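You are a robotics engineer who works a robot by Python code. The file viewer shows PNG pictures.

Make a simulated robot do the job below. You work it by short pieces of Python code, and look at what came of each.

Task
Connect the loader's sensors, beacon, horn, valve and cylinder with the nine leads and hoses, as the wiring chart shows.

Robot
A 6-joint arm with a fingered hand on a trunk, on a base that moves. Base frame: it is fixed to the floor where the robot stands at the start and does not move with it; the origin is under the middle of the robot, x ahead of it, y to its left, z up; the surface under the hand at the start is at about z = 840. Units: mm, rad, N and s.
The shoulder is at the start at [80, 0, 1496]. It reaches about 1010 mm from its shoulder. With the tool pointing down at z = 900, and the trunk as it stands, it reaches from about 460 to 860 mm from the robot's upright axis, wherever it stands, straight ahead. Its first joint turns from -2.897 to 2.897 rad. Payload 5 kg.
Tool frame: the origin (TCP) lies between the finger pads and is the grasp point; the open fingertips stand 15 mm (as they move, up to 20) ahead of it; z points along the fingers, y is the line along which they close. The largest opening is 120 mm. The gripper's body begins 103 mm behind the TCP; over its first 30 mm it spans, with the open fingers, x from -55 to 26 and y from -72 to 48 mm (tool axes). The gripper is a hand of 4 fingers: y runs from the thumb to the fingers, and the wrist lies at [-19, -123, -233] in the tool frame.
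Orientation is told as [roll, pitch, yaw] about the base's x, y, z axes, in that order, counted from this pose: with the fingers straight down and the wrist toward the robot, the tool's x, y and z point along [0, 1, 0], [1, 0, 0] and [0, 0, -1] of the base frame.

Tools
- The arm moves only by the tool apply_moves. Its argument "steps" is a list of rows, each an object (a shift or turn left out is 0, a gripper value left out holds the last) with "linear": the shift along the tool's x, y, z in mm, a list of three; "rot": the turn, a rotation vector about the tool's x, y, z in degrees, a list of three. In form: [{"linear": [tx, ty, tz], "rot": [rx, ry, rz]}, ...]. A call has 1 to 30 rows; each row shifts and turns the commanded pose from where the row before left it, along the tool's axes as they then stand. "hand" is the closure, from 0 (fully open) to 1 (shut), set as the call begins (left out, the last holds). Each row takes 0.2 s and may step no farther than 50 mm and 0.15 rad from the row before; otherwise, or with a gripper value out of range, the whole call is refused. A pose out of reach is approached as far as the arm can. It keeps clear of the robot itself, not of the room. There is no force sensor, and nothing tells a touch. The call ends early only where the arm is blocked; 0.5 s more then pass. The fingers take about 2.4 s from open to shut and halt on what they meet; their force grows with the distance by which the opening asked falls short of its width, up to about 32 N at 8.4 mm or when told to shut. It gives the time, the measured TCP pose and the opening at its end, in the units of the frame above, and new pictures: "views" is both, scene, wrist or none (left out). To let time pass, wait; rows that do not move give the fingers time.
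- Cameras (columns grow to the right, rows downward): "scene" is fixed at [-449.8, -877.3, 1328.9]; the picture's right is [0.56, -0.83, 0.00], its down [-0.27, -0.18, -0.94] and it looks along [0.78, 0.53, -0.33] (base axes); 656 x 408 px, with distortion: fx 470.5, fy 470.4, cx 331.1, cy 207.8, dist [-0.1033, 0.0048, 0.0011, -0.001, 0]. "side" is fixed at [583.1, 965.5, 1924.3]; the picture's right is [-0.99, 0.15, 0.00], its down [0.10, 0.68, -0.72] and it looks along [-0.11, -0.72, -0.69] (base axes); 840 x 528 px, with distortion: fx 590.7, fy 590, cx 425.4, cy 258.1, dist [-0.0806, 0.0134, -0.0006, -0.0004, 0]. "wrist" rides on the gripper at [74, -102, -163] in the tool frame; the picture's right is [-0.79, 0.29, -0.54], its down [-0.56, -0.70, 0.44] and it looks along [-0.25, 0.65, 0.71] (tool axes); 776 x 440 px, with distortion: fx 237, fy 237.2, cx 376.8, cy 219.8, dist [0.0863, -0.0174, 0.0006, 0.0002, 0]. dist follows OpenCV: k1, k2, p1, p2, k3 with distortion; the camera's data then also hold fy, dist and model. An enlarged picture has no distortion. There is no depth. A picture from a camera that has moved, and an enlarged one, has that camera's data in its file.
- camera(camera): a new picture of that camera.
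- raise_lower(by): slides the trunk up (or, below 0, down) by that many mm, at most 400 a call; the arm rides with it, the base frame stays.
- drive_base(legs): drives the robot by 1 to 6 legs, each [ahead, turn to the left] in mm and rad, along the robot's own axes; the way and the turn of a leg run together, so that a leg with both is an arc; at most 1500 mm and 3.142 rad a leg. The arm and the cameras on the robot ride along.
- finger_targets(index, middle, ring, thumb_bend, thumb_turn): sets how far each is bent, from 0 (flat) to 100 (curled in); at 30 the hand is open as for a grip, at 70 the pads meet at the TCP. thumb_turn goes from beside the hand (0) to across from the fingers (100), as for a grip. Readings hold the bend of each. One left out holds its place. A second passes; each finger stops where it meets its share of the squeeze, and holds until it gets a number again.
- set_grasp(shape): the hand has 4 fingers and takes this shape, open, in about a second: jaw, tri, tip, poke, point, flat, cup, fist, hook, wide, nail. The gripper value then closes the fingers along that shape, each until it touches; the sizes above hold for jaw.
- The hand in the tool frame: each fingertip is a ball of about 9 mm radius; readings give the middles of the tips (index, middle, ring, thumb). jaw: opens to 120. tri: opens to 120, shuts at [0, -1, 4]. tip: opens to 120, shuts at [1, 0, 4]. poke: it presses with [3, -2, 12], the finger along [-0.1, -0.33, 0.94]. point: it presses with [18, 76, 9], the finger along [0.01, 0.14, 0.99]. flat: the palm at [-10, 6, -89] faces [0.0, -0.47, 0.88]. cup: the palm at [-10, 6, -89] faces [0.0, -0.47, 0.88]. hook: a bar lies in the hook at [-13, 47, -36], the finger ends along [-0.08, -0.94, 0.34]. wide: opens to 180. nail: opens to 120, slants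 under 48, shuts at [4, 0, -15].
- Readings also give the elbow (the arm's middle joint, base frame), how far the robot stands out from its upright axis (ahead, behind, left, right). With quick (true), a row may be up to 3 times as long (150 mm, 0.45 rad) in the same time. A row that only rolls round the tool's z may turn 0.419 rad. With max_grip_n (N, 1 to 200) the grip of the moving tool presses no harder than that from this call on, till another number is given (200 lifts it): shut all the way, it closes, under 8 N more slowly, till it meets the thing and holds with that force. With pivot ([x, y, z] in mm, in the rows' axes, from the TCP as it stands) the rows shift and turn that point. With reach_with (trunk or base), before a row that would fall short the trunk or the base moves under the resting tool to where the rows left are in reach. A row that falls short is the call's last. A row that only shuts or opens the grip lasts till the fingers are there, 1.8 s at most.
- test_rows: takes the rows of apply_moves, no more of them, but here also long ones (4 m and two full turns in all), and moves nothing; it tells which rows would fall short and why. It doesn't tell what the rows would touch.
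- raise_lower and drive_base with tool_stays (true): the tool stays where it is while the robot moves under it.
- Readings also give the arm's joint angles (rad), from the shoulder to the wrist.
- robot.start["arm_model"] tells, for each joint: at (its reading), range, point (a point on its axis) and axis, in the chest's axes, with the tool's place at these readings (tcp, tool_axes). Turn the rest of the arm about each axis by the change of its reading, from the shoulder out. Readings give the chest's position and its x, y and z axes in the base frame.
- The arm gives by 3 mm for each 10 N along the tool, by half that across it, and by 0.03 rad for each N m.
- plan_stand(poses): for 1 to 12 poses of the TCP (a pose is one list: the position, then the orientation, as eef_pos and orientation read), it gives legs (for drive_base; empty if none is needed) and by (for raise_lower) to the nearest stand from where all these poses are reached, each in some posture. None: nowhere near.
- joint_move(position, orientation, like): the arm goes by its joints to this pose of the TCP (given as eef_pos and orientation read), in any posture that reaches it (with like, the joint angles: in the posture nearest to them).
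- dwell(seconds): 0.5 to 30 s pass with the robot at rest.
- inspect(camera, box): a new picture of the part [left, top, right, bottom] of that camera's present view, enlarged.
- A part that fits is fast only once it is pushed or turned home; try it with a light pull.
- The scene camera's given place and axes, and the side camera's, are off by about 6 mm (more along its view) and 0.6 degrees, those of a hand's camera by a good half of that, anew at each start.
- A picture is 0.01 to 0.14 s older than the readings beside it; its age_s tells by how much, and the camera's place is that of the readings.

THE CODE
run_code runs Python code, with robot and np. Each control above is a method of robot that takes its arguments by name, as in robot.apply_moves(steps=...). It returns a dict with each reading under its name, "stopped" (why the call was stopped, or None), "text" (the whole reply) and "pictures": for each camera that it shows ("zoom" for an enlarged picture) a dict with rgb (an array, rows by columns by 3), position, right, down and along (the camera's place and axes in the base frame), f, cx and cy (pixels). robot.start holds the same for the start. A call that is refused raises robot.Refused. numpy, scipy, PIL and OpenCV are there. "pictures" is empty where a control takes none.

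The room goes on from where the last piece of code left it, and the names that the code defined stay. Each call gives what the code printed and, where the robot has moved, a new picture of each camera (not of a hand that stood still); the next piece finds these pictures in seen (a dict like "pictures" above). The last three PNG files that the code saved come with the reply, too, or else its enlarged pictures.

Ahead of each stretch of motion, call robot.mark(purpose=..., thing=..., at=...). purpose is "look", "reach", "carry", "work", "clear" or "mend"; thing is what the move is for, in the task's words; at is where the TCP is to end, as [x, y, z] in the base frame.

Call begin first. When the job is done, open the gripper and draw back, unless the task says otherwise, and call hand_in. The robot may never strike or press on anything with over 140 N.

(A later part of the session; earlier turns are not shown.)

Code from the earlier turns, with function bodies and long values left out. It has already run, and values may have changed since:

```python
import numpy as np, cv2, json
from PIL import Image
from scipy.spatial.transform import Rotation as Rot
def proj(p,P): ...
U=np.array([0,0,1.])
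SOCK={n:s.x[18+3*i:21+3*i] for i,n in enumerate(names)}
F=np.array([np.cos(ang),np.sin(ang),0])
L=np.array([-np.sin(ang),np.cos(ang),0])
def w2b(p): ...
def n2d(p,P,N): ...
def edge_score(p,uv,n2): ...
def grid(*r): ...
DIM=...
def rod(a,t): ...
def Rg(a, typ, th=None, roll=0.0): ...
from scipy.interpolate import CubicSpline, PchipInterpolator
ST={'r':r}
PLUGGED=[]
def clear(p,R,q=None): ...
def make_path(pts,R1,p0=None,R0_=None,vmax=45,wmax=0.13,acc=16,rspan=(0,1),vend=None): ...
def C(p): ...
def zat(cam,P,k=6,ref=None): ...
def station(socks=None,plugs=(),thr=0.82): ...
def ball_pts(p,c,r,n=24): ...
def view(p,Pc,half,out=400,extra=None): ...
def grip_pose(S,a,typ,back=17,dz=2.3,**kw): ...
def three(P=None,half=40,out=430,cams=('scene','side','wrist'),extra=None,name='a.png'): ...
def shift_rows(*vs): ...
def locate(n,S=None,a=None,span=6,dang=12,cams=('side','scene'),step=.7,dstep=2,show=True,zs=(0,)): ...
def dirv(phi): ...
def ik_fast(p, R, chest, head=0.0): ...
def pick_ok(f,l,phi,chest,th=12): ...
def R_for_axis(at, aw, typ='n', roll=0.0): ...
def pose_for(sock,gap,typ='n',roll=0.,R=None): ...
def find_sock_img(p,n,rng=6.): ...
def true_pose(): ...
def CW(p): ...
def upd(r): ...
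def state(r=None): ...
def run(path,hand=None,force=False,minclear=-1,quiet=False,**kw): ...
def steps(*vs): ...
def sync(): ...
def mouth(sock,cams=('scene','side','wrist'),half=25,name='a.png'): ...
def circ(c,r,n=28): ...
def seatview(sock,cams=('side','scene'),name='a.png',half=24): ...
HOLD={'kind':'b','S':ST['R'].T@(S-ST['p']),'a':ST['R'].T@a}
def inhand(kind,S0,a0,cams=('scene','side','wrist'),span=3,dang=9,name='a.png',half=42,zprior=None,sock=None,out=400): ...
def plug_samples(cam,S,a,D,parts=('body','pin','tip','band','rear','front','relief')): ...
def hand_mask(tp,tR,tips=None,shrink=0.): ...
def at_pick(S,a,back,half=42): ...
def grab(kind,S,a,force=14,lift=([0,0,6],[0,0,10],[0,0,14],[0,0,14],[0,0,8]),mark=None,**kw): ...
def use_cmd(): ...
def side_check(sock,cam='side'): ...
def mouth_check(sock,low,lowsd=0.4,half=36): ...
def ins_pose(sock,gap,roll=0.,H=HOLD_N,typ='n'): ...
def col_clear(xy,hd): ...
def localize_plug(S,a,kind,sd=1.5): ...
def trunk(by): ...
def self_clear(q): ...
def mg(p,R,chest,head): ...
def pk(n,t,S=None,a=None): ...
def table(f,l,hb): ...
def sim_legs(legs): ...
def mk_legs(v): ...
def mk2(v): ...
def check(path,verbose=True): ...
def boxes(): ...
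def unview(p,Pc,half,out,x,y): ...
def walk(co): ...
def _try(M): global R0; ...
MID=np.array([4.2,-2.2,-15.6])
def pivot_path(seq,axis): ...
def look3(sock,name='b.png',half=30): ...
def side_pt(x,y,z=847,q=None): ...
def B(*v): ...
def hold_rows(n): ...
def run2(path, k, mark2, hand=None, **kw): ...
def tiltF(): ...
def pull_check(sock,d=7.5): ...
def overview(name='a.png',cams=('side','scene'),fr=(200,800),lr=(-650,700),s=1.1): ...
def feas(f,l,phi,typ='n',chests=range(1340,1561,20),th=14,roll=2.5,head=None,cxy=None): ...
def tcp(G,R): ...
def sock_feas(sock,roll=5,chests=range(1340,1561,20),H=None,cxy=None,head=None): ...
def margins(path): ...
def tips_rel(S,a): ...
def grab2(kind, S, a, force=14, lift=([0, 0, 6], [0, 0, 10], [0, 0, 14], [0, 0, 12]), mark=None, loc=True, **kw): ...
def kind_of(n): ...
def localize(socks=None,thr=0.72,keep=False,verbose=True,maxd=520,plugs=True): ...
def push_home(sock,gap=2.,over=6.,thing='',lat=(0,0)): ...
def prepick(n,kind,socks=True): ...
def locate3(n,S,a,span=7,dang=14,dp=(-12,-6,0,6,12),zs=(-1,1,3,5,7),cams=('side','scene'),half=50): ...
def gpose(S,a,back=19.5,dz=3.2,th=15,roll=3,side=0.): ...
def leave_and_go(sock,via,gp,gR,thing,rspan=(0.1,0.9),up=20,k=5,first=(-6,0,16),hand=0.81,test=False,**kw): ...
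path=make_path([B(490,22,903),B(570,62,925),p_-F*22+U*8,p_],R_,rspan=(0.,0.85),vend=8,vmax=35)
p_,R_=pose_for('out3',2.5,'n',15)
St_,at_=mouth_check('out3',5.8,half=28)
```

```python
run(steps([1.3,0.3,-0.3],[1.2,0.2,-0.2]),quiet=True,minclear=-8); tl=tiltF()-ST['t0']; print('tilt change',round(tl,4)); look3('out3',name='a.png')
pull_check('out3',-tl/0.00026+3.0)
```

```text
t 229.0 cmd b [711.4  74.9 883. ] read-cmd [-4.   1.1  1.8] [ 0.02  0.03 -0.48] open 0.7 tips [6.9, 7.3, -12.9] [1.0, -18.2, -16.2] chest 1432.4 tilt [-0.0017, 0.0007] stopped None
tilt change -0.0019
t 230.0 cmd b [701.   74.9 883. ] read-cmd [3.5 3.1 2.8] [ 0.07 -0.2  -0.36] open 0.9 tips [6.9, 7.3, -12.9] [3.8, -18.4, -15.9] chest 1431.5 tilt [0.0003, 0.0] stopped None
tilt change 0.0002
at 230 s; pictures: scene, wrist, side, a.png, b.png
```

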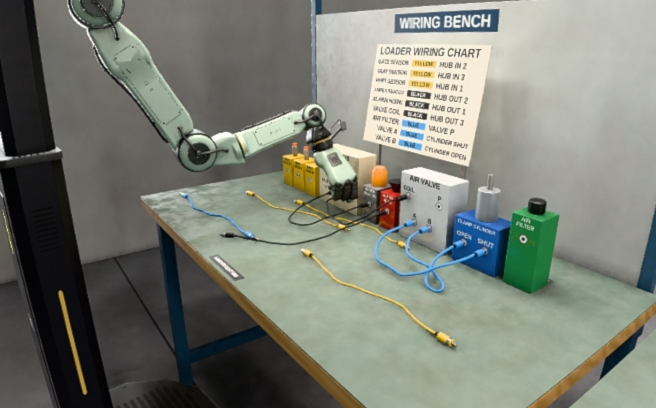

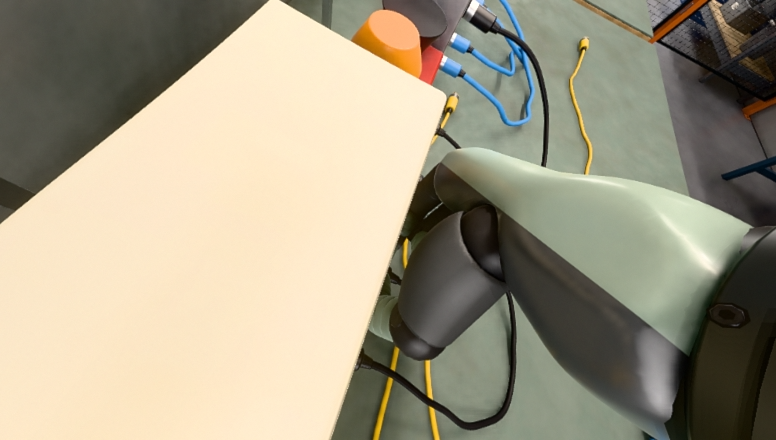

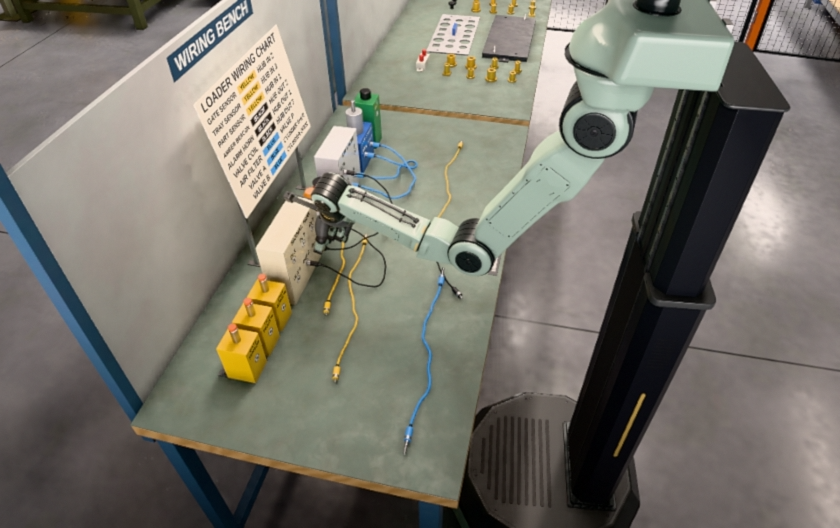

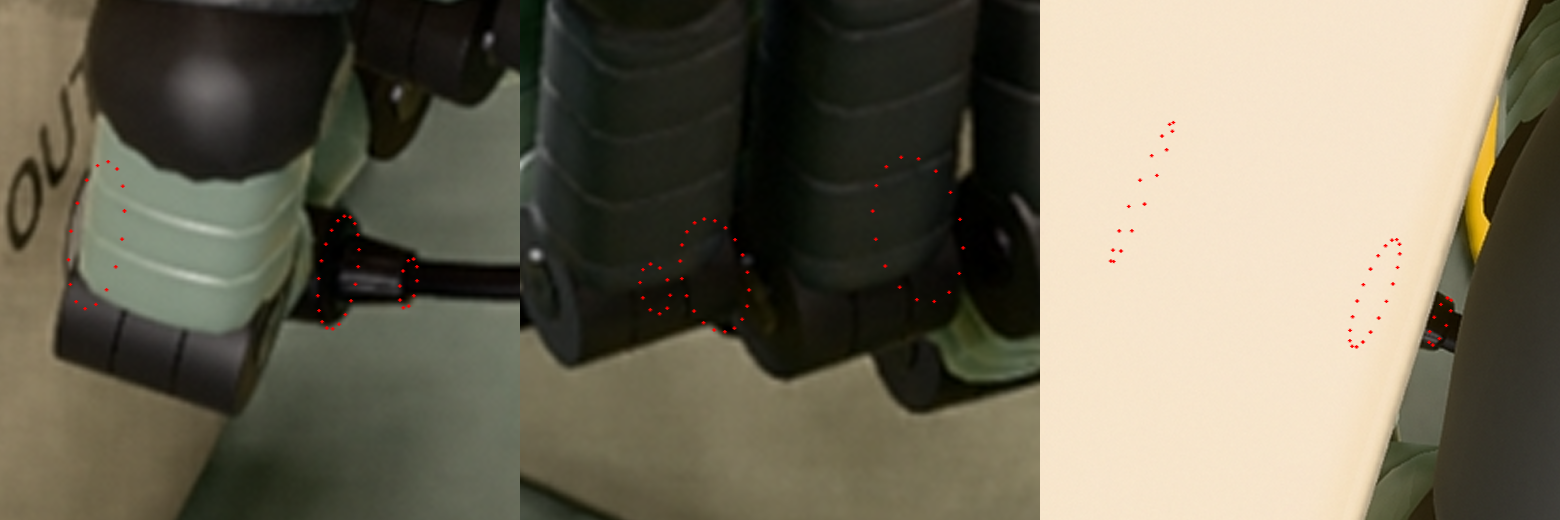

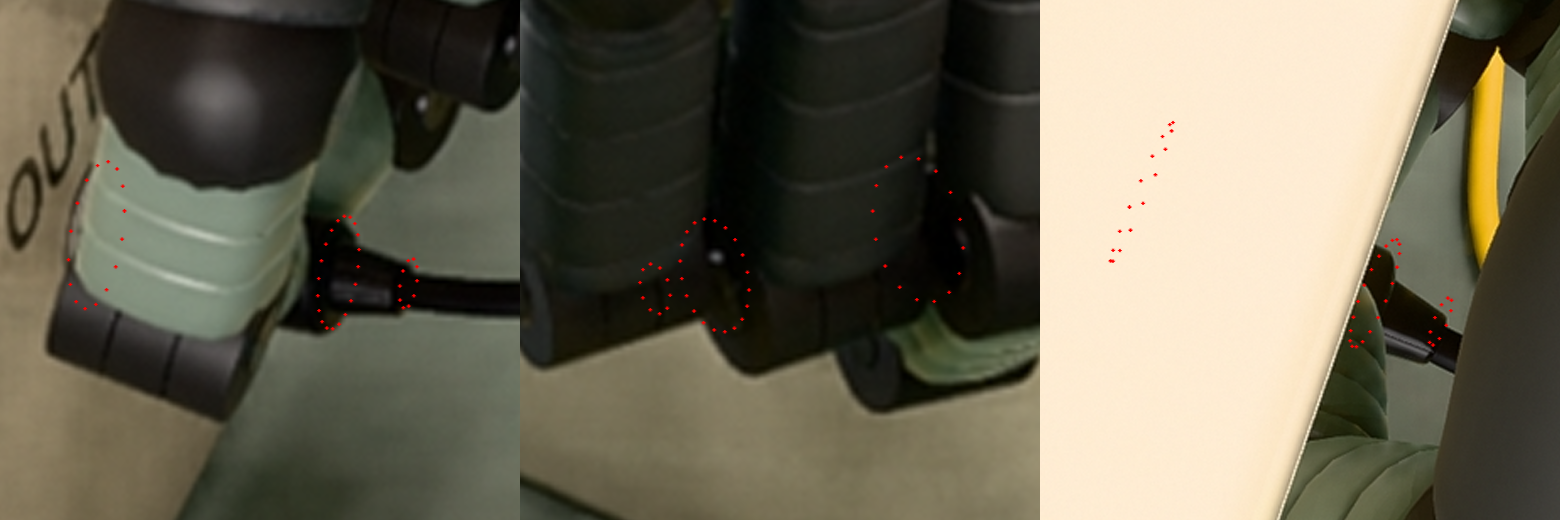

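```python
PLUGGED.append('out3')
S2_,a2_=locate('K2L',S=B(333,122,847),a=dirv(133),span=8,dang=14,step=1.0,cams=('scene','side'))
print(feas(*w2b(S2_)[:2],np.degrees(np.arctan2(a2_@L,a2_@F))))
S_,a_=locate('Y1L',S=B(642,250,847),a=dirv(98),span=8,dang=14,step=1.0)
print(feas(*w2b(S_)[:2],np.degrees(np.arctan2(a_@L,a_@F))))
for ch in (1430,1500):
  for phi in (100,115,130):
    print('chest',ch,'phi',phi)
    for f_ in (540,500,460,430):
        print('  ',f_,' '.join('%5.2f'%mg(*gpose(B(f_,l_,847),dirv(phi)),np.r_[ST['chest'][:2],ch],ST['head']) for l_ in (300,350,400,450,500)))
```

```text
K2L score 7.02 S [333.6 125.  846.5] dir 134.2 pitch -0.9 rms 0.61 [57, 58]
1340:-0.15 1360:-0.11 1380:-0.07 1400:-0.02 1420:0.02 1440:0.06 1460:0.11 1480:0.15 1500:0.20 1520:0.24 1540:0.29 1560:0.33
Y1L score 8.1 S [640. 248. 847.] dir 101.7 pitch -0.2 rms 0.51 [67, 64]
1340:0.60 1360:0.65 1380:0.70 1400:0.75 1420:0.80 1440:0.85 1460:0.90 1480:0.96 1500:1.01 1520:0.97 1540:0.89 1560:0.80
chest 1430 phi 100
   540  0.67  0.66  0.68  0.71  0.77
   500  0.58  0.58  0.59  0.63  0.68
   460 -0.20 -0.24 -0.13  0.55  0.60
   430 -0.49 -0.54 -0.41 -0.15  0.55
chest 1430 phi 115
   540  0.71  0.75  0.75  0.78  0.82
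   500  0.66  0.65  0.66  0.68  0.73
   460  0.58  0.56  0.57  0.60  0.64
   430 -0.09 -0.19 -0.15  0.54  0.58
chest 1430 phi 130
   540  0.56  0.63  0.70  0.77  0.83
   500  0.53  0.62  0.70  0.77  0.81
   460  0.52  0.61  0.65  0.67  0.71
   430  0.51  0.59  0.59  0.61  0.65
chest 1500 phi 100
   540  0.87  0.87  0.89  0.92  0.98
   500  0.79  0.79  0.80  0.84  0.89
   460 -0.16 -0.20 -0.10  0.76  0.81
   430 -0.43 -0.48 -0.36 -0.11  0.76
chest 1500 phi 115
   540  0.88  0.96  0.96  0.99  1.03
   500  0.87  0.86  0.87  0.89  0.94
   460  0.79  0.78  0.78  0.81  0.85
   430 -0.05 -0.15 -0.12  0.75  0.79
chest 1500 phi 130
   540  0.71  0.79  0.87  0.94  1.01
   500  0.69  0.78  0.87  0.94  1.01
   460  0.68  0.78  0.86  0.88  0.92
   430  0.67  0.78  0.80  0.82  0.86
at 230 s; pictures: loc.png
```

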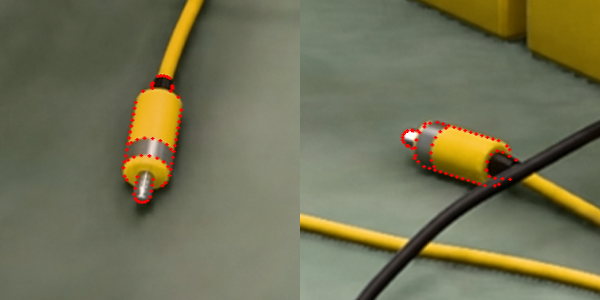

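```python
chs=np.r_[ST['chest'][:2],1530]
def Rlift(phi,pitch,roll): return Rg(dirv(phi),'n',th=15+pitch,roll=roll)
for (f_,l_) in ((600,540),(520,520)):
  print('pinch',f_,l_)
  for phi in (0,30,60,90):
    for roll in (0,30,55):
        print('  phi',phi,'roll',roll,' '.join('%5.2f'%mg(B(f_,l_,1310)-Rlift(phi,pt,roll)@MID,Rlift(phi,pt,roll),chs,ST['head']) for pt in (0,20,40,60)))
print(boxes())
```

```text
pinch 600 540
  phi 0 roll 0 -0.42 -0.21  0.02  0.23
  phi 0 roll 30 -0.32 -0.11  0.13  0.37
  phi 0 roll 55 -0.28 -0.02  0.26  0.55
  phi 30 roll 0 -0.23  0.00  0.31  0.49
  phi 30 roll 30  0.03  0.28  0.57  0.59
  phi 30 roll 55  0.21  0.48  0.72  0.66
  phi 60 roll 0 -0.09  0.14  0.28  0.31
  phi 60 roll 30  0.34  0.39  0.34  0.42
  phi 60 roll 55  0.65  0.50  0.46  0.55
  phi 90 roll 0 -0.02  0.19  0.37  0.43
  phi 90 roll 30  0.31  0.28  0.36  0.54
  phi 90 roll 55  0.37  0.36  0.48  0.70
pinch 520 520
  phi 0 roll 0 -0.54 -0.32 -0.08  0.13
  phi 0 roll 30 -0.40 -0.18  0.05  0.28
  phi 0 roll 55 -0.30 -0.06  0.19  0.46
  phi 30 roll 0 -0.34 -0.11  0.20  0.31
  phi 30 roll 30 -0.06  0.17  0.43  0.42
  phi 30 roll 55  0.13  0.38  0.54  0.49
  phi 60 roll 0 -0.22  0.01  0.07  0.11
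  phi 60 roll 30  0.24  0.20  0.15  0.23
  phi 60 roll 55  0.48  0.33  0.28  0.36
  phi 90 roll 0 -0.17  0.06  0.13  0.20
  phi 90 roll 30  0.10  0.06  0.14  0.32
  phi 90 roll 55  0.18  0.17  0.28  0.48
{'sens': (array([723.1488221 , 262.17932693, 700.        ]), array([788.1488221 , 474.17932693, 942.92044822])), 'stalk': (array([745.1488221 , 283.17932693, 700.        ]), array([765.1488221 , 453.17932693, 992.92044822])), 'hub': (array([723.1488221 ,  38.17932693, 700.        ]), array([ 813.1488221 ,  235.17932693, 1018.92044822])), 'bh': (array([ 723.1488221 , -118.82067307,  700.        ]), array([788.1488221 ,  12.17932693, 943.92044822])), 'dome': (array([ 733.1488221 , -113.82067307,  700.        ]), array([778.1488221 ,   6.17932693, 996.92044822])), 'valve': (array([ 723.1488221 , -301.82067307,  700.        ]), array([ 813.1488221 , -140.82067307, 1017.92044822])), 'cyl': (array([ 723.1488221 , -445.82067307,  700.        ]), array([ 798.1488221 , -325.82067307,  952.92044822])), 'rod': (array([ 731.1488221 , -411.82067307,  700.        ]), array([ 785.1488221 , -357.82067307, 1058.92044822])), 'filter': (array([ 723.1488221 , -538.82067307,  700.        ]), array([ 798.1488221 , -470.82067307, 1003.92044822])), 'cap': (array([ 738.1488221 , -523.82067307,  700.        ]), array([ 778.1488221 , -483.82067307, 1036.92044822])), 'chart': (array([ 841.1488221 , -258.82067307,  700.        ]), array([ 923.1488221 ,  167.17932693, 1332.92044822])), 'wall': (array([ 923.1488221 , -901.82067307,  700.        ]), array([1023.1488221 ,  698.17932693, 1496.92044822])), 'table': (array([ 243.1488221 , -901.82067307,  700.        ]), array([1023.1488221 ,  653.17932693,  839.92044822]))}
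at 230 s; pictures: none, as the robot has not moved
```

```python
gp,gR=gpose(S_,a_,19.8,3.0,19,3)
print(clear(gp,gR)[:3])
path=leave_and_go('HUB OUT 3',[B(660,95,945),B(640,170,935)],gp,gR,'yellow lead plug by the hub',test=True,first=(-7,-2,16),rspan=(0.15,0.85))
```

```text
[(0.2, 'table', 'ttip'), (11.8, 'plug_out2', 'rMCP'), (18.5, 'hub', 'iPIP')]
21 rows; ik True margin 0.27 maxdq 0.14 self 120 clear [(-1.4, 'plug_out3', 'ttip'), (9.6, 'plug_out2', 'tIP'), (11.6, 'bh', 'iPIP'), (17.6, 'hub', 'tIP')] qend [ 0.34  0.15  1.61  0.56 -1.24 -0.37]
[(4, 0.39), (4, 0.39), (4, 0.36), (4, 0.28), (4, 0.27), (4, 0.3), (4, 0.35), (4, 0.4), (4, 0.45), (4, 0.5), (4, 0.54), (4, 0.57), (4, 0.59), (4, 0.61), (4, 0.63), (4, 0.64), (4, 0.65), (4, 0.67), (4, 0.71), (4, 0.75), (4, 0.77)]
at 230 s; pictures: none, as the robot has not moved
```

```python
leave_and_go('HUB OUT 3',[B(660,95,945),B(640,170,935)],gp,gR,'yellow lead plug by the hub',first=(-7,-1,16),rspan=(0.15,0.85),hand=0.83)
prepick('Y1L','y')
```

```text
21 rows; ik True margin 0.27 maxdq 0.14 self 120 clear [(-1.4, 'plug_out3', 'ttip'), (9.6, 'plug_out2', 'tIP'), (11.6, 'bh', 'iPIP'), (17.5, 'hub', 'tIP')] qend [ 0.34  0.15  1.61  0.56 -1.24 -0.37]
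t 232.5 cmd b [669.1  83.8 936.9] read-cmd [ 1.1  1.7 -0. ] [-0.08 -0.52 -0.73] open 23.3 tips [4.0, 19.9, -15.3] [2.9, -20.8, -16.2] chest 1431.5 tilt [0.0005, -0.0003] stopped None
t 236.2 cmd b [646.1 230.4 854. ] read-cmd [2.4 1.2 2.5] [ 0.19 -0.23 -0.8 ] open 25.3 tips [3.6, 21.4, -13.7] [1.9, -23.4, -15.7] chest 1431.5 tilt [0.0001, -0.0001] stopped None
loc dev b [-1.    0.96  0.65] [0.   0.   0.04] {'gate': (0.89, 0.1), 'tray': (0.89, 0.1), 'part': (0.9, 0.1)} plugs {} missed []
plug by wrist off [-0.16 -0.32  0.07] dir 99.9 rms 0.79 [48]
true-cmd [2.05 1.9  0.24]
tips rel plug (back,left,up): [[18.4, -25.4, 22.6], [20.1, 19.4, 21.4]]
at 236 s; pictures: scene, wrist, side, a.png
```

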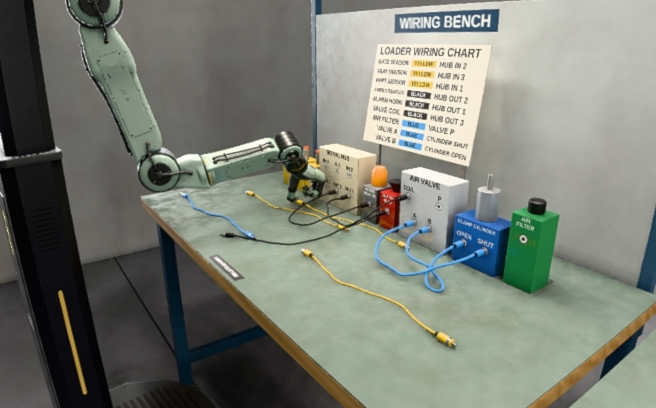

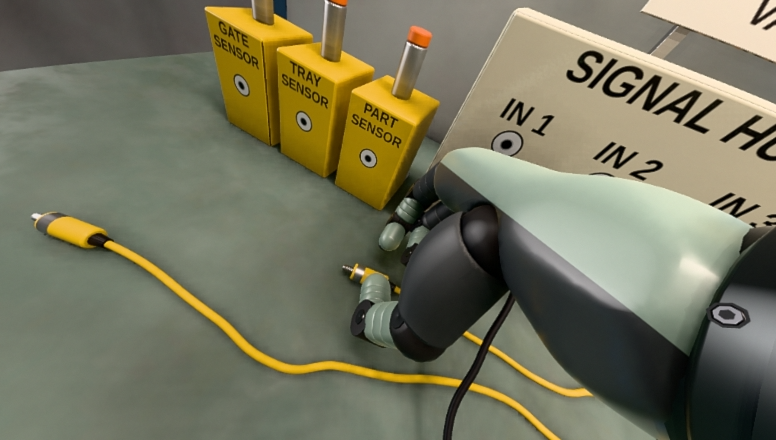

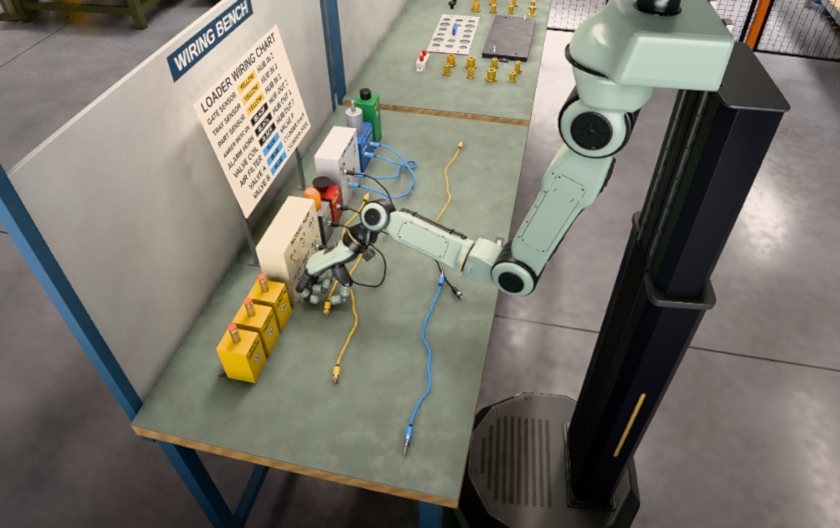

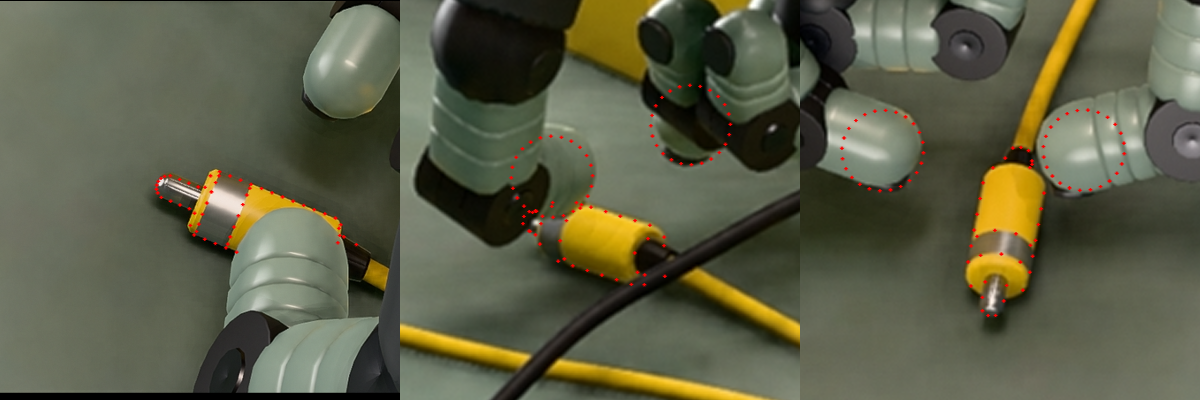

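```python
sync()
gp,gR=gpose(S_,dirv(101),19.5,2.8,19,2.5)
run(make_path([gp+U*8,gp],gR,acc=10,vend=6),minclear=-3,quiet=True)
ok=grab2('y',S_,dirv(101),14,lift=([0,0,6],[0,1,10],[0,3,12]),mark=dict(purpose='carry',thing='yellow lead plug to HUB IN 3, the lead drawn out and laid toward the sensors',at=(SOCK['in3']-F*20).tolist()),zprior=(3.2,1.2))
def G2T(g,R): return B(*g)-R@MID
def chain(keys,vmax=40,acc=14,vend=12,wmax=0.12):
    # smooth path through (pinch point, orientation) keys
    from scipy.spatial.transform import RotationSpline
    Gs=np.array([ST['p']+ST['R']@MID]+[B(*g) for g,R in keys]); Rs=Rot.from_matrix([ST['R']]+[R for g,R in keys])
    seg=np.maximum(np.linalg.norm(np.diff(Gs,axis=0),axis=1),(Rs[:-1].inv()*Rs[1:]).magnitude()*vmax/wmax*0.5); d=np.r_[0,np.cumsum(seg)]; d/=d[-1]
    sp=PchipInterpolator(d,Gs); qs=Rs.as_quat()
    for i in range(1,len(qs)):
        if qs[i]@qs[i-1]<0: qs[i]*=-1
    sq=PchipInterpolator(d,qs); u=np.linspace(0,1,1501); RR=Rot.from_quat(sq(u)); X=sp(u)-RR.apply(MID)
    ds=np.maximum(np.linalg.norm(np.diff(X,axis=0),axis=1),(RR[:-1].inv()*RR[1:]).magnitude()*vmax/wmax)+1e-9; s=np.r_[0,np.cumsum(ds)]
    v=np.minimum(vmax,np.minimum(np.sqrt(2*acc*s+(acc/4)**2),np.sqrt(2*vend*(s[-1]-s)+(vend/4)**2)))
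    Tm=np.r_[0,np.cumsum(ds/((v[1:]+v[:-1])/2))]; n=max(1,int(np.ceil(Tm[-1]))); uu=np.interp(np.arange(1,n+1)/n*Tm[-1],Tm,u)
    out=[]
    for a in uu:
        R=Rot.from_quat(sq(a)).as_matrix(); out.append((sp(a)-R@MID,R))
    return out
if ok:
    path=chain([((640,330,895),Rlift(95,6,5)),((632,470,965),Rlift(82,14,15)),((612,555,1090),Rlift(62,25,30)),((590,560,1222),Rlift(48,35,40))],vmax=32)
    print(check(path),margins(path))
```

```text
true-cmd [2.05 1.9  0.24] [ 0.16 -0.12 -0.65]
t 237.1 cmd b [645.7 230.6 833.8] read-cmd [ 1.7 -0.5  1.4] [-0.13 -0.4  -0.01] open 25.3 tips [3.6, 21.4, -13.7] [3.2, -23.1, -17.1] chest 1432.9 tilt [-0.0001, 0.0] stopped None
t 239.2 cmd b [645.7 230.6 833.8] read-cmd [ 1.1 -0.8  0.9] [-0.25 -0.42 -0.07] open 6.8 tips [5.1, 9.8, -14.8] [2.7, -16.0, -16.6] chest 1432.8 tilt [0.0, 0.0] stopped None
t 240.2 cmd b [645.7 234.6 861.8] read-cmd [ 1.9 -0.8  1.1] [-0.19 -0.12 -0.12] open 6.3 tips [5.1, 9.8, -14.8] [2.7, -16.0, -16.6] chest 1432.8 tilt [0.0001, 0.0] stopped None
loc dev b [-1.08  0.95 -1.09] [0.03 0.03 0.  ] {'gate': (0.89, 0.1), 'tray': (0.89, 0.1), 'part': (0.89, 0.2)} plugs {} missed []
in hand: back 19.8 low 2.97 y -2.38 theta 17.6 yaw -5.0 rms 0.63 ['scene', 'side', 'wrist'] [28, 55, 48] sd [0.06 0.05 0.09] [0.17 0.22]
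20 rows; ik True margin 0.49 maxdq 0.17 self 102 clear [(19.4, 'sens', 'iPIP'), (21.0, 'hub', 'iPIP'), (29.0, 'table', 'ttip'), (46.3, 'stalk', 'iPIP')] qend [-0.84  0.21  2.08 -1.18 -1.17  1.4 ]
(np.True_, [(19.4, 'sens', 'iPIP'), (21.0, 'hub', 'iPIP'), (29.0, 'table', 'ttip'), (46.3, 'stalk', 'iPIP')]) [(4, 0.77), (4, 0.8), (4, 0.85), (2, 0.81), (2, 0.78), (2, 0.76), (2, 0.73), (2, 0.71), (2, 0.68), (2, 0.65), (2, 0.63), (2, 0.62), (2, 0.61), (2, 0.61), (2, 0.59), (2, 0.57), (2, 0.54), (2, 0.52), (2, 0.5), (2, 0.49)]
at 240 s; pictures: scene, wrist, side, a.png
```

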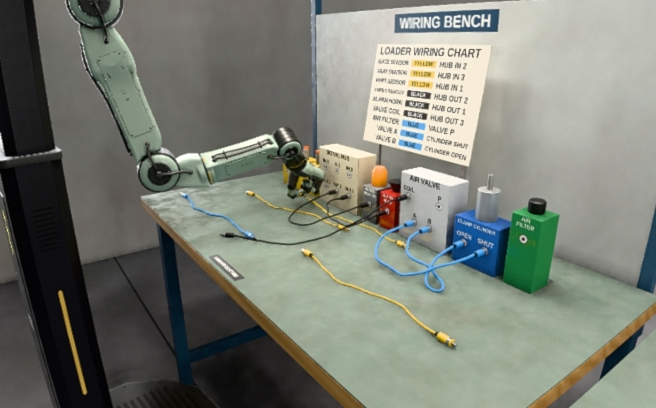

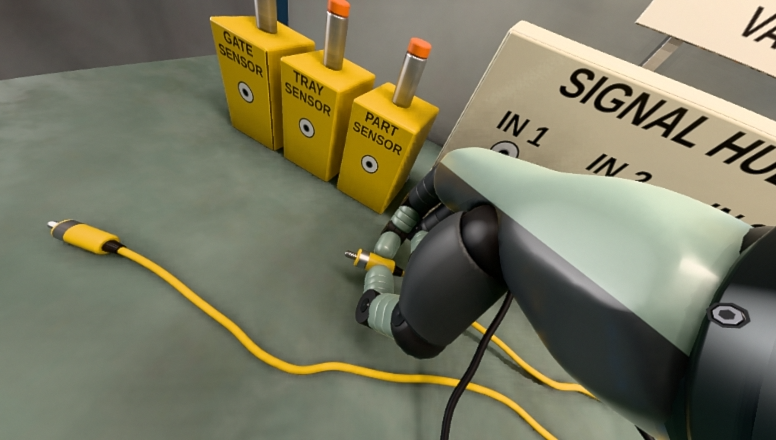

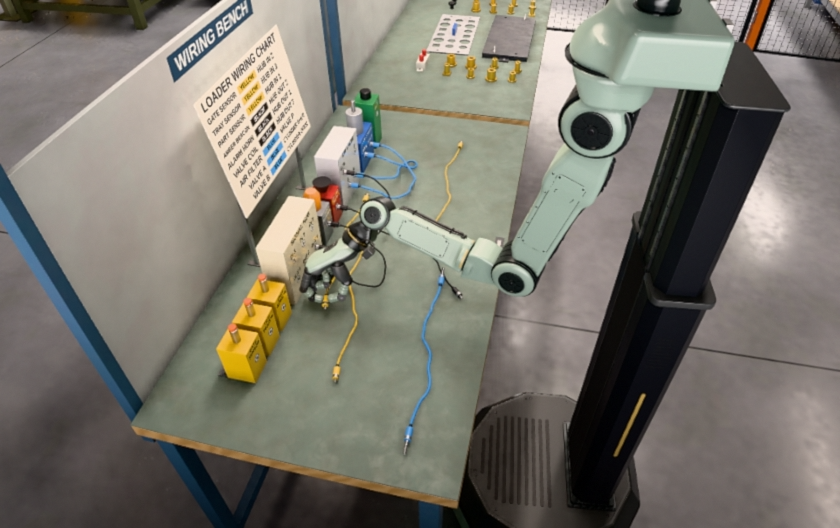

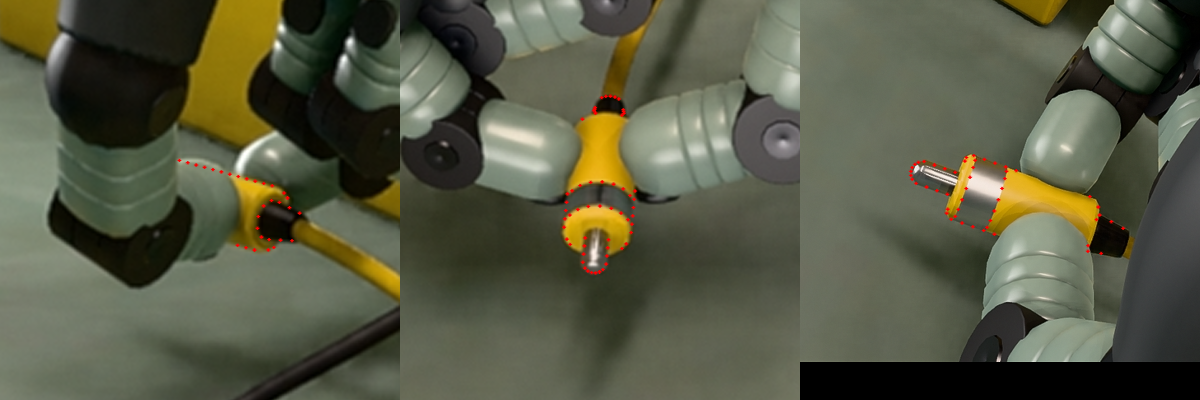

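```python
print([w2b(p+R@MID).round(0).tolist() for p,R in path])
run(path[:15],max_grip_n=22,quiet=True)
rest=path[15:]
def zshow(cam,P,k,name='a.png'):
    q=zat(cam,P,k=k); Image.fromarray(q['rgb']).save(name); return q
zshow('scene',B(600,300,950),2.5,'a.png'); zshow('side',B(600,300,900),2.5,'b.png');
```

```text
[[643.0, 243.0, 879.0], [642.0, 265.0, 881.0], [641.0, 295.0, 887.0], [640.0, 325.0, 894.0], [639.0, 355.0, 902.0], [638.0, 383.0, 913.0], [638.0, 411.0, 926.0], [636.0, 437.0, 941.0], [633.0, 462.0, 959.0], [629.0, 485.0, 978.0], [624.0, 506.0, 1000.0], [620.0, 525.0, 1024.0], [616.0, 541.0, 1050.0], [613.0, 552.0, 1078.0], [611.0, 558.0, 1107.0], [607.0, 561.0, 1137.0], [601.0, 562.0, 1167.0], [596.0, 562.0, 1195.0], [592.0, 561.0, 1214.0], [590.0, 560.0, 1222.0]]
t 243.8 cmd b [ 622.3  559.  1096.1] read-cmd [-0.8  0.6 -0.5] [ 0.1  -0.34  0.02] open 3.5 tips [5.6, 9.9, -14.4] [4.5, -15.0, -16.7] chest 1432.8 tilt [0.0002, 0.0] stopped None
at 244 s; pictures: scene, wrist, side, a.png, b.png
```

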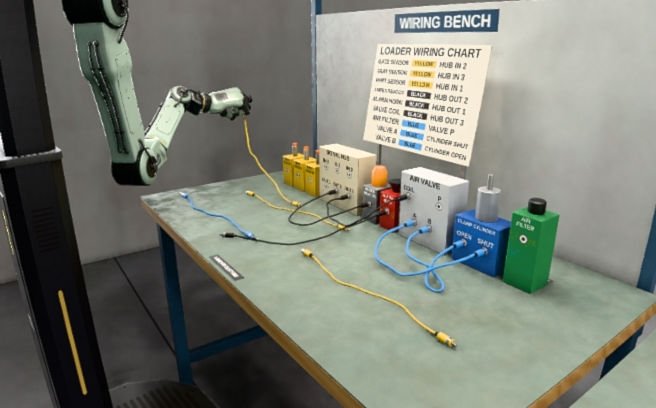

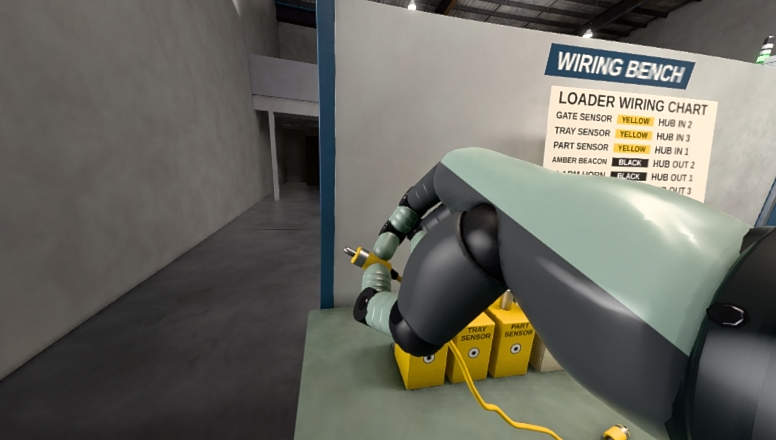

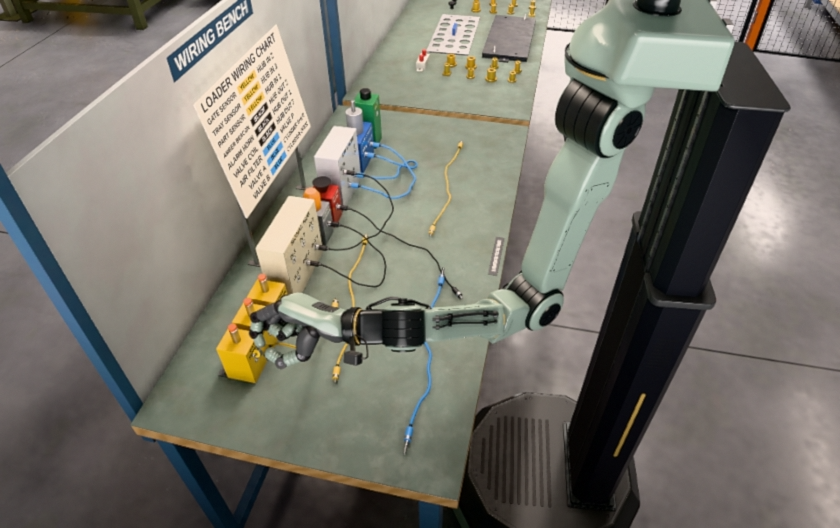

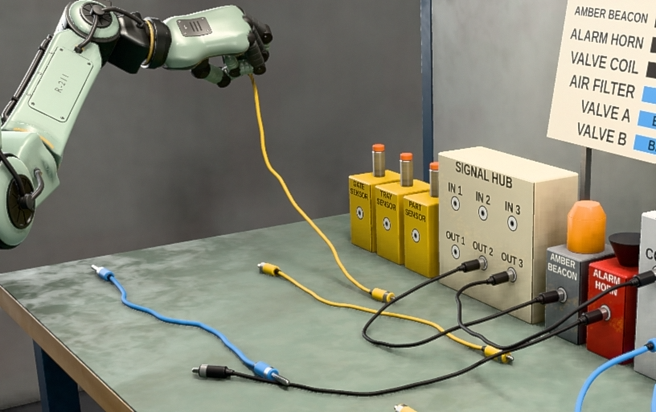

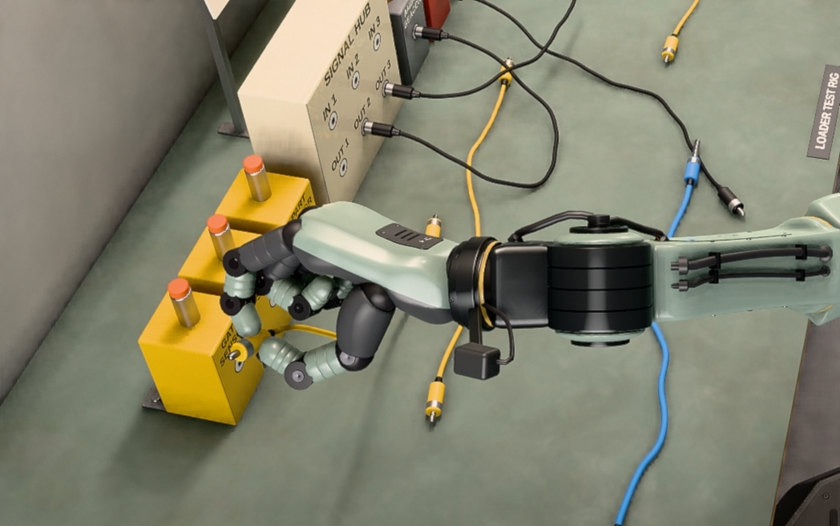

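```python
def rehold(dths=(-30,-20,-10,0,10),cams=('side','wrist'),low=3.0,loc=True):
    ob={}
    if loc: Z_,ob=localize(thr=0.7)
    if len(ob)<2: use_cmd()
    D=DIM[HOLD['kind']]; p,R=true_pose(); mk=hand_mask(p,R); S0,a0=HOLD['S'],HOLD['a']; back=(S0-MID)@a0; G=S0-a0*back
    q=CW(C(zat('wrist',R@S0+p,k=4.5))); best=(-1e9,); g=np.arange(-2.5,2.6,0.5); offs=grid(g,g,g)
    for dth in np.arange(min(dths),max(dths)+.1,3):
        for dy in (-6,-3,0,3,6):
            a=rod(np.array([0,0,1.]),np.radians(dy))@rod(np.array([0,1.,0]),np.radians(-dth))@a0; S=G+a*back
            P,N,tg=plug_samples(q,R@S+p,R@a,D); m=mk(q,P); uv,n2=n2d(q,P[m],N[m]); dd=proj(q,R@S+p+offs)-proj(q,R@S+p)
            sc=edge_score(q,uv[None]+dd[:,None],n2[None])*np.sqrt(m.sum()/60)-0.02*(offs**2).sum(1)
            if sc.max()>best[0]: best=(sc.max(),S+R.T@offs[sc.argmax()],a,dth)
    print('coarse',round(float(best[0]),2),best[3])
    St,at,_=inhand(HOLD['kind'],best[1],best[2],cams=cams,span=1.5,dang=6,zprior=(low,0.7))
    return St,at
St_,at_=rehold()
```

```text
loc dev b [ 0.36 -0.31 -0.22] [-0.   -0.    0.02] {'tray': (0.9, 0.3), 'part': (0.88, 0.3)} plugs {} missed ['gate']
coarse 3.5 -6.0
in hand: back 20.9 low 5.40 y -2.57 theta 10.7 yaw 0.6 rms 0.8 ['side', 'wrist'] [54, 46] sd [0.06 0.06 0.06] [0.23 0.15]
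at 244 s; pictures: a.png
```

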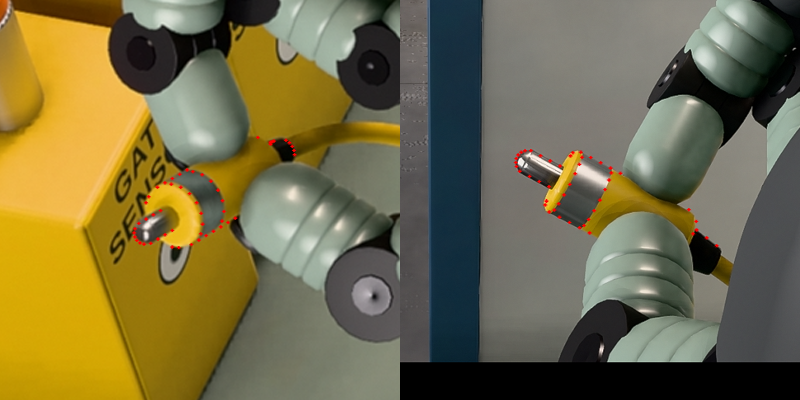

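```python
HOLD['S'],HOLD['a']=St_,at_
path=chain([((600,550,1170),Rlift(46,45,32)),((585,530,1232),Rlift(36,60,30))],vmax=30)
print(margins(path)); run(path)
trunk(98)
zshow('scene',B(560,480,1080),2.2,'a.png'); zshow('side',B(560,450,900),3,'b.png');
```

```text
[(2, 0.58), (2, 0.57), (2, 0.54), (2, 0.52), (2, 0.49), (2, 0.46), (2, 0.45)]
7 rows; ik True margin 0.45 maxdq 0.12 self 107 clear [(137.0, 'table', 'elbow'), (183.2, 'stalk', 'rPIP'), (203.0, 'sens', 'rPIP')] qend [-0.78  0.09  2.11 -1.28 -1.    1.89]
t 246.2 cmd b [ 599.8  533.4 1226.1] read-cmd [-0.4  0.8  1.2] [-0.1  -0.19  0.09] open 3.5 tips [5.6, 9.9, -14.4] [4.5, -15.0, -16.7] chest 1432.8 tilt [0.0, 0.0001] stopped None
t 248.2 cmd b [ 599.8  533.4 1324.1] read-cmd [0.4 0.7 1.3] [-0.19 -0.26  0.09] open 3.5 tips [5.6, 9.9, -14.4] [4.5, -15.0, -16.7] chest 1529.1 tilt [0.0002, 0.0] stopped None
at 249 s; pictures: scene, wrist, side, a.png, b.png
```

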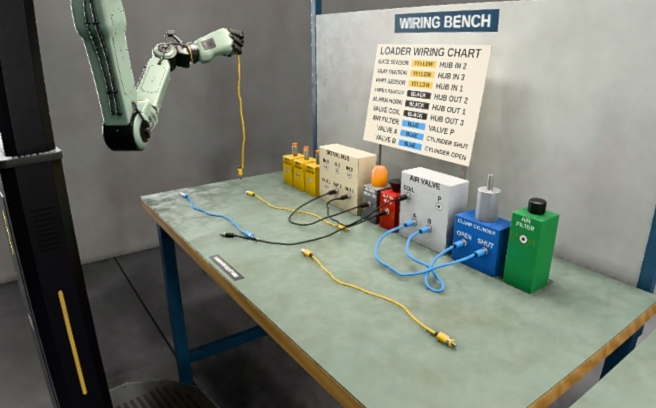

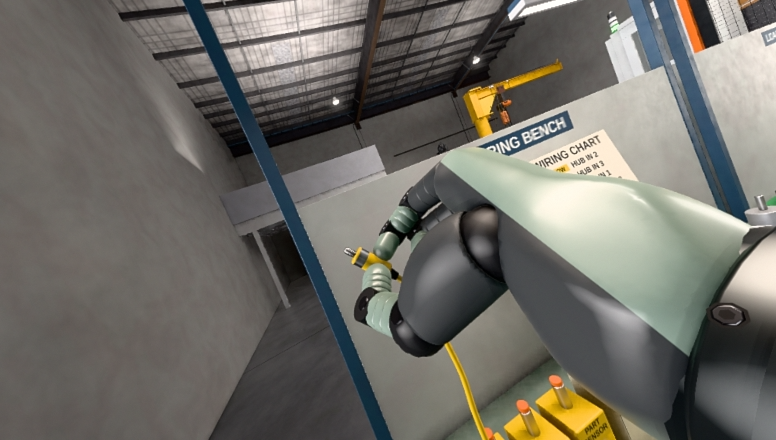

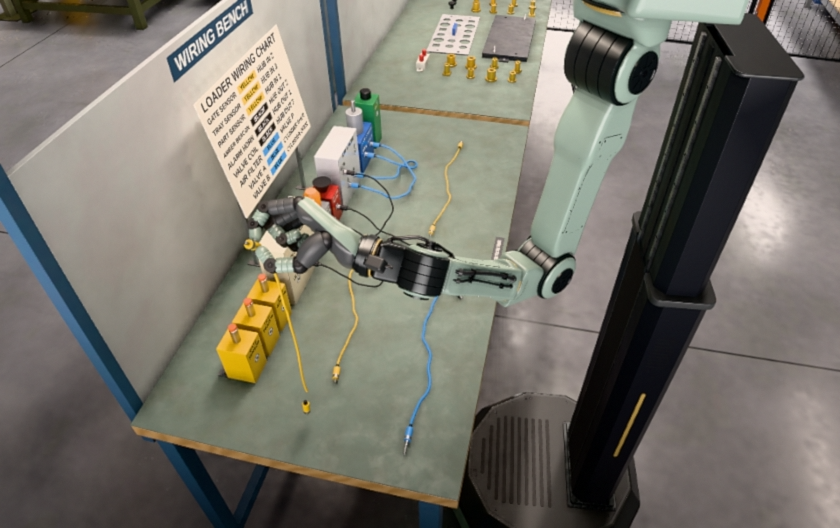

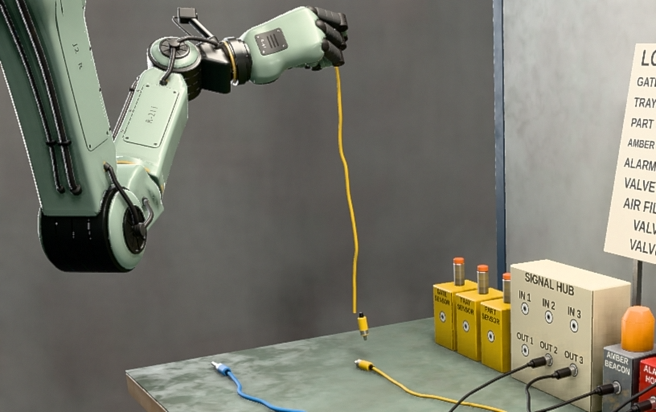

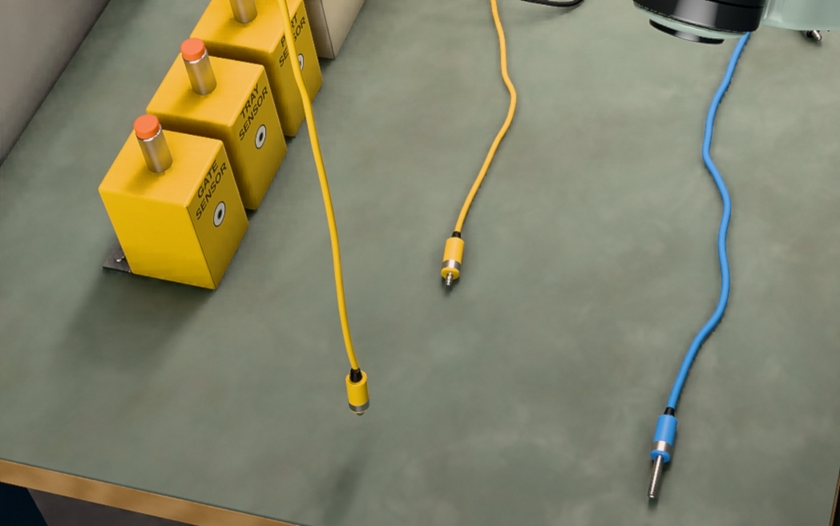

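```python
p_,R_=pose_for('in3',26,'n',4); G_=w2b(p_+R_@MID); print(G_)
def lay_keys(G_,R_,land=(478,500),z0=1330):
    lf,ll=land
    return [((lf+28,ll+35,z0-4),Rlift(32,60,30)),((lf+8,ll-5,z0-30),Rlift(28,58,28)),((lf+20,ll-115,1255),Rlift(20,52,22)),((lf+58,(ll+G_[1])/2-25,1185),Rlift(10,42,14)),((598,G_[1]+72,1080),Rlift(2,24,5)),((G_[0]-24,G_[1]+12,G_[2]+22),R_),(tuple(G_),R_)]
path=chain(lay_keys(G_,R_),vmax=28,acc=10,vend=8)
print(check(path),margins(path)); print([w2b(p+R@MID).round(0).tolist() for p,R in path])
p1,R1=pose_for('in3',-10,'n',4); print(clear(p1,R1)[:4])
```

```text
[666.44700443  78.14780058 965.1934123 ]
30 rows; ik True margin 0.25 maxdq 0.12 self 31 clear [(43.9, 'hub', 'iPIP'), (54.2, 'bh', 'iDIP'), (55.4, 'dome', 'iPIP'), (71.1, 'plug_out3', 'itip')] qend [ 0.17  0.3   1.48 -0.56 -1.56  1.52]
(np.True_, [(43.9, 'hub', 'iPIP'), (54.2, 'bh', 'iDIP'), (55.4, 'dome', 'iPIP'), (71.1, 'plug_out3', 'itip')]) [(2, 0.44), (2, 0.43), (2, 0.42), (2, 0.39), (2, 0.37), (2, 0.35), (2, 0.33), (2, 0.31), (2, 0.28), (2, 0.26), (2, 0.25), (2, 0.25), (2, 0.25), (2, 0.25), (2, 0.26), (2, 0.27), (2, 0.3), (2, 0.32), (2, 0.36), (2, 0.4), (2, 0.45), (2, 0.5), (4, 0.53), (4, 0.46), (4, 0.4), (4, 0.35), (4, 0.35), (4, 0.4), (4, 0.44), (4, 0.45)]
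[[578.0, 533.0, 1330.0], [562.0, 538.0, 1330.0], [537.0, 541.0, 1329.0], [510.0, 536.0, 1327.0], [493.0, 520.0, 1317.0], [487.0, 499.0, 1302.0], [485.0, 475.0, 1290.0], [486.0, 450.0, 1281.0], [489.0, 425.0, 1271.0], [494.0, 401.0, 1262.0], [500.0, 377.0, 1251.0], [507.0, 354.0, 1239.0], [513.0, 331.0, 1227.0], [520.0, 309.0, 1214.0], [528.0, 287.0, 1200.0], [536.0, 265.0, 1186.0], [544.0, 245.0, 1171.0], [554.0, 225.0, 1155.0], [564.0, 206.0, 1138.0], [575.0, 188.0, 1121.0], [586.0, 170.0, 1103.0], [596.0, 153.0, 1084.0], [606.0, 138.0, 1064.0], [613.0, 127.0, 1047.0], [620.0, 116.0, 1031.0], [628.0, 106.0, 1012.0], [640.0, 93.0, 991.0], [652.0, 84.0, 977.0], [662.0, 80.0, 969.0], [666.0, 78.0, 965.0]]
[(8.7, 'hub', 'iDIP'), (22.4, 'dome', 'iPIP'), (28.7, 'bh', 'iDIP'), (54.2, 'plug_out3', 'itip')]
at 249 s; pictures: none, as the robot has not moved
```

```python
run(path[:15],quiet=True)
rest=path[15:]
zshow('scene',B(500,420,1000),2.2,'a.png'); zshow('side',B(500,450,860),3,'b.png');
```

```text
t 254.8 cmd b [ 539.8  283.7 1189.7] read-cmd [ 0.9 -1.7  0.1] [-0.1  -0.24  0.38] open 3.2 tips [6.6, 10.2, -13.6] [4.0, -15.3, -17.1] chest 1529.2 tilt [0.0, -0.0001] stopped None
at 256 s; pictures: scene, wrist, side, a.png, b.png
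```

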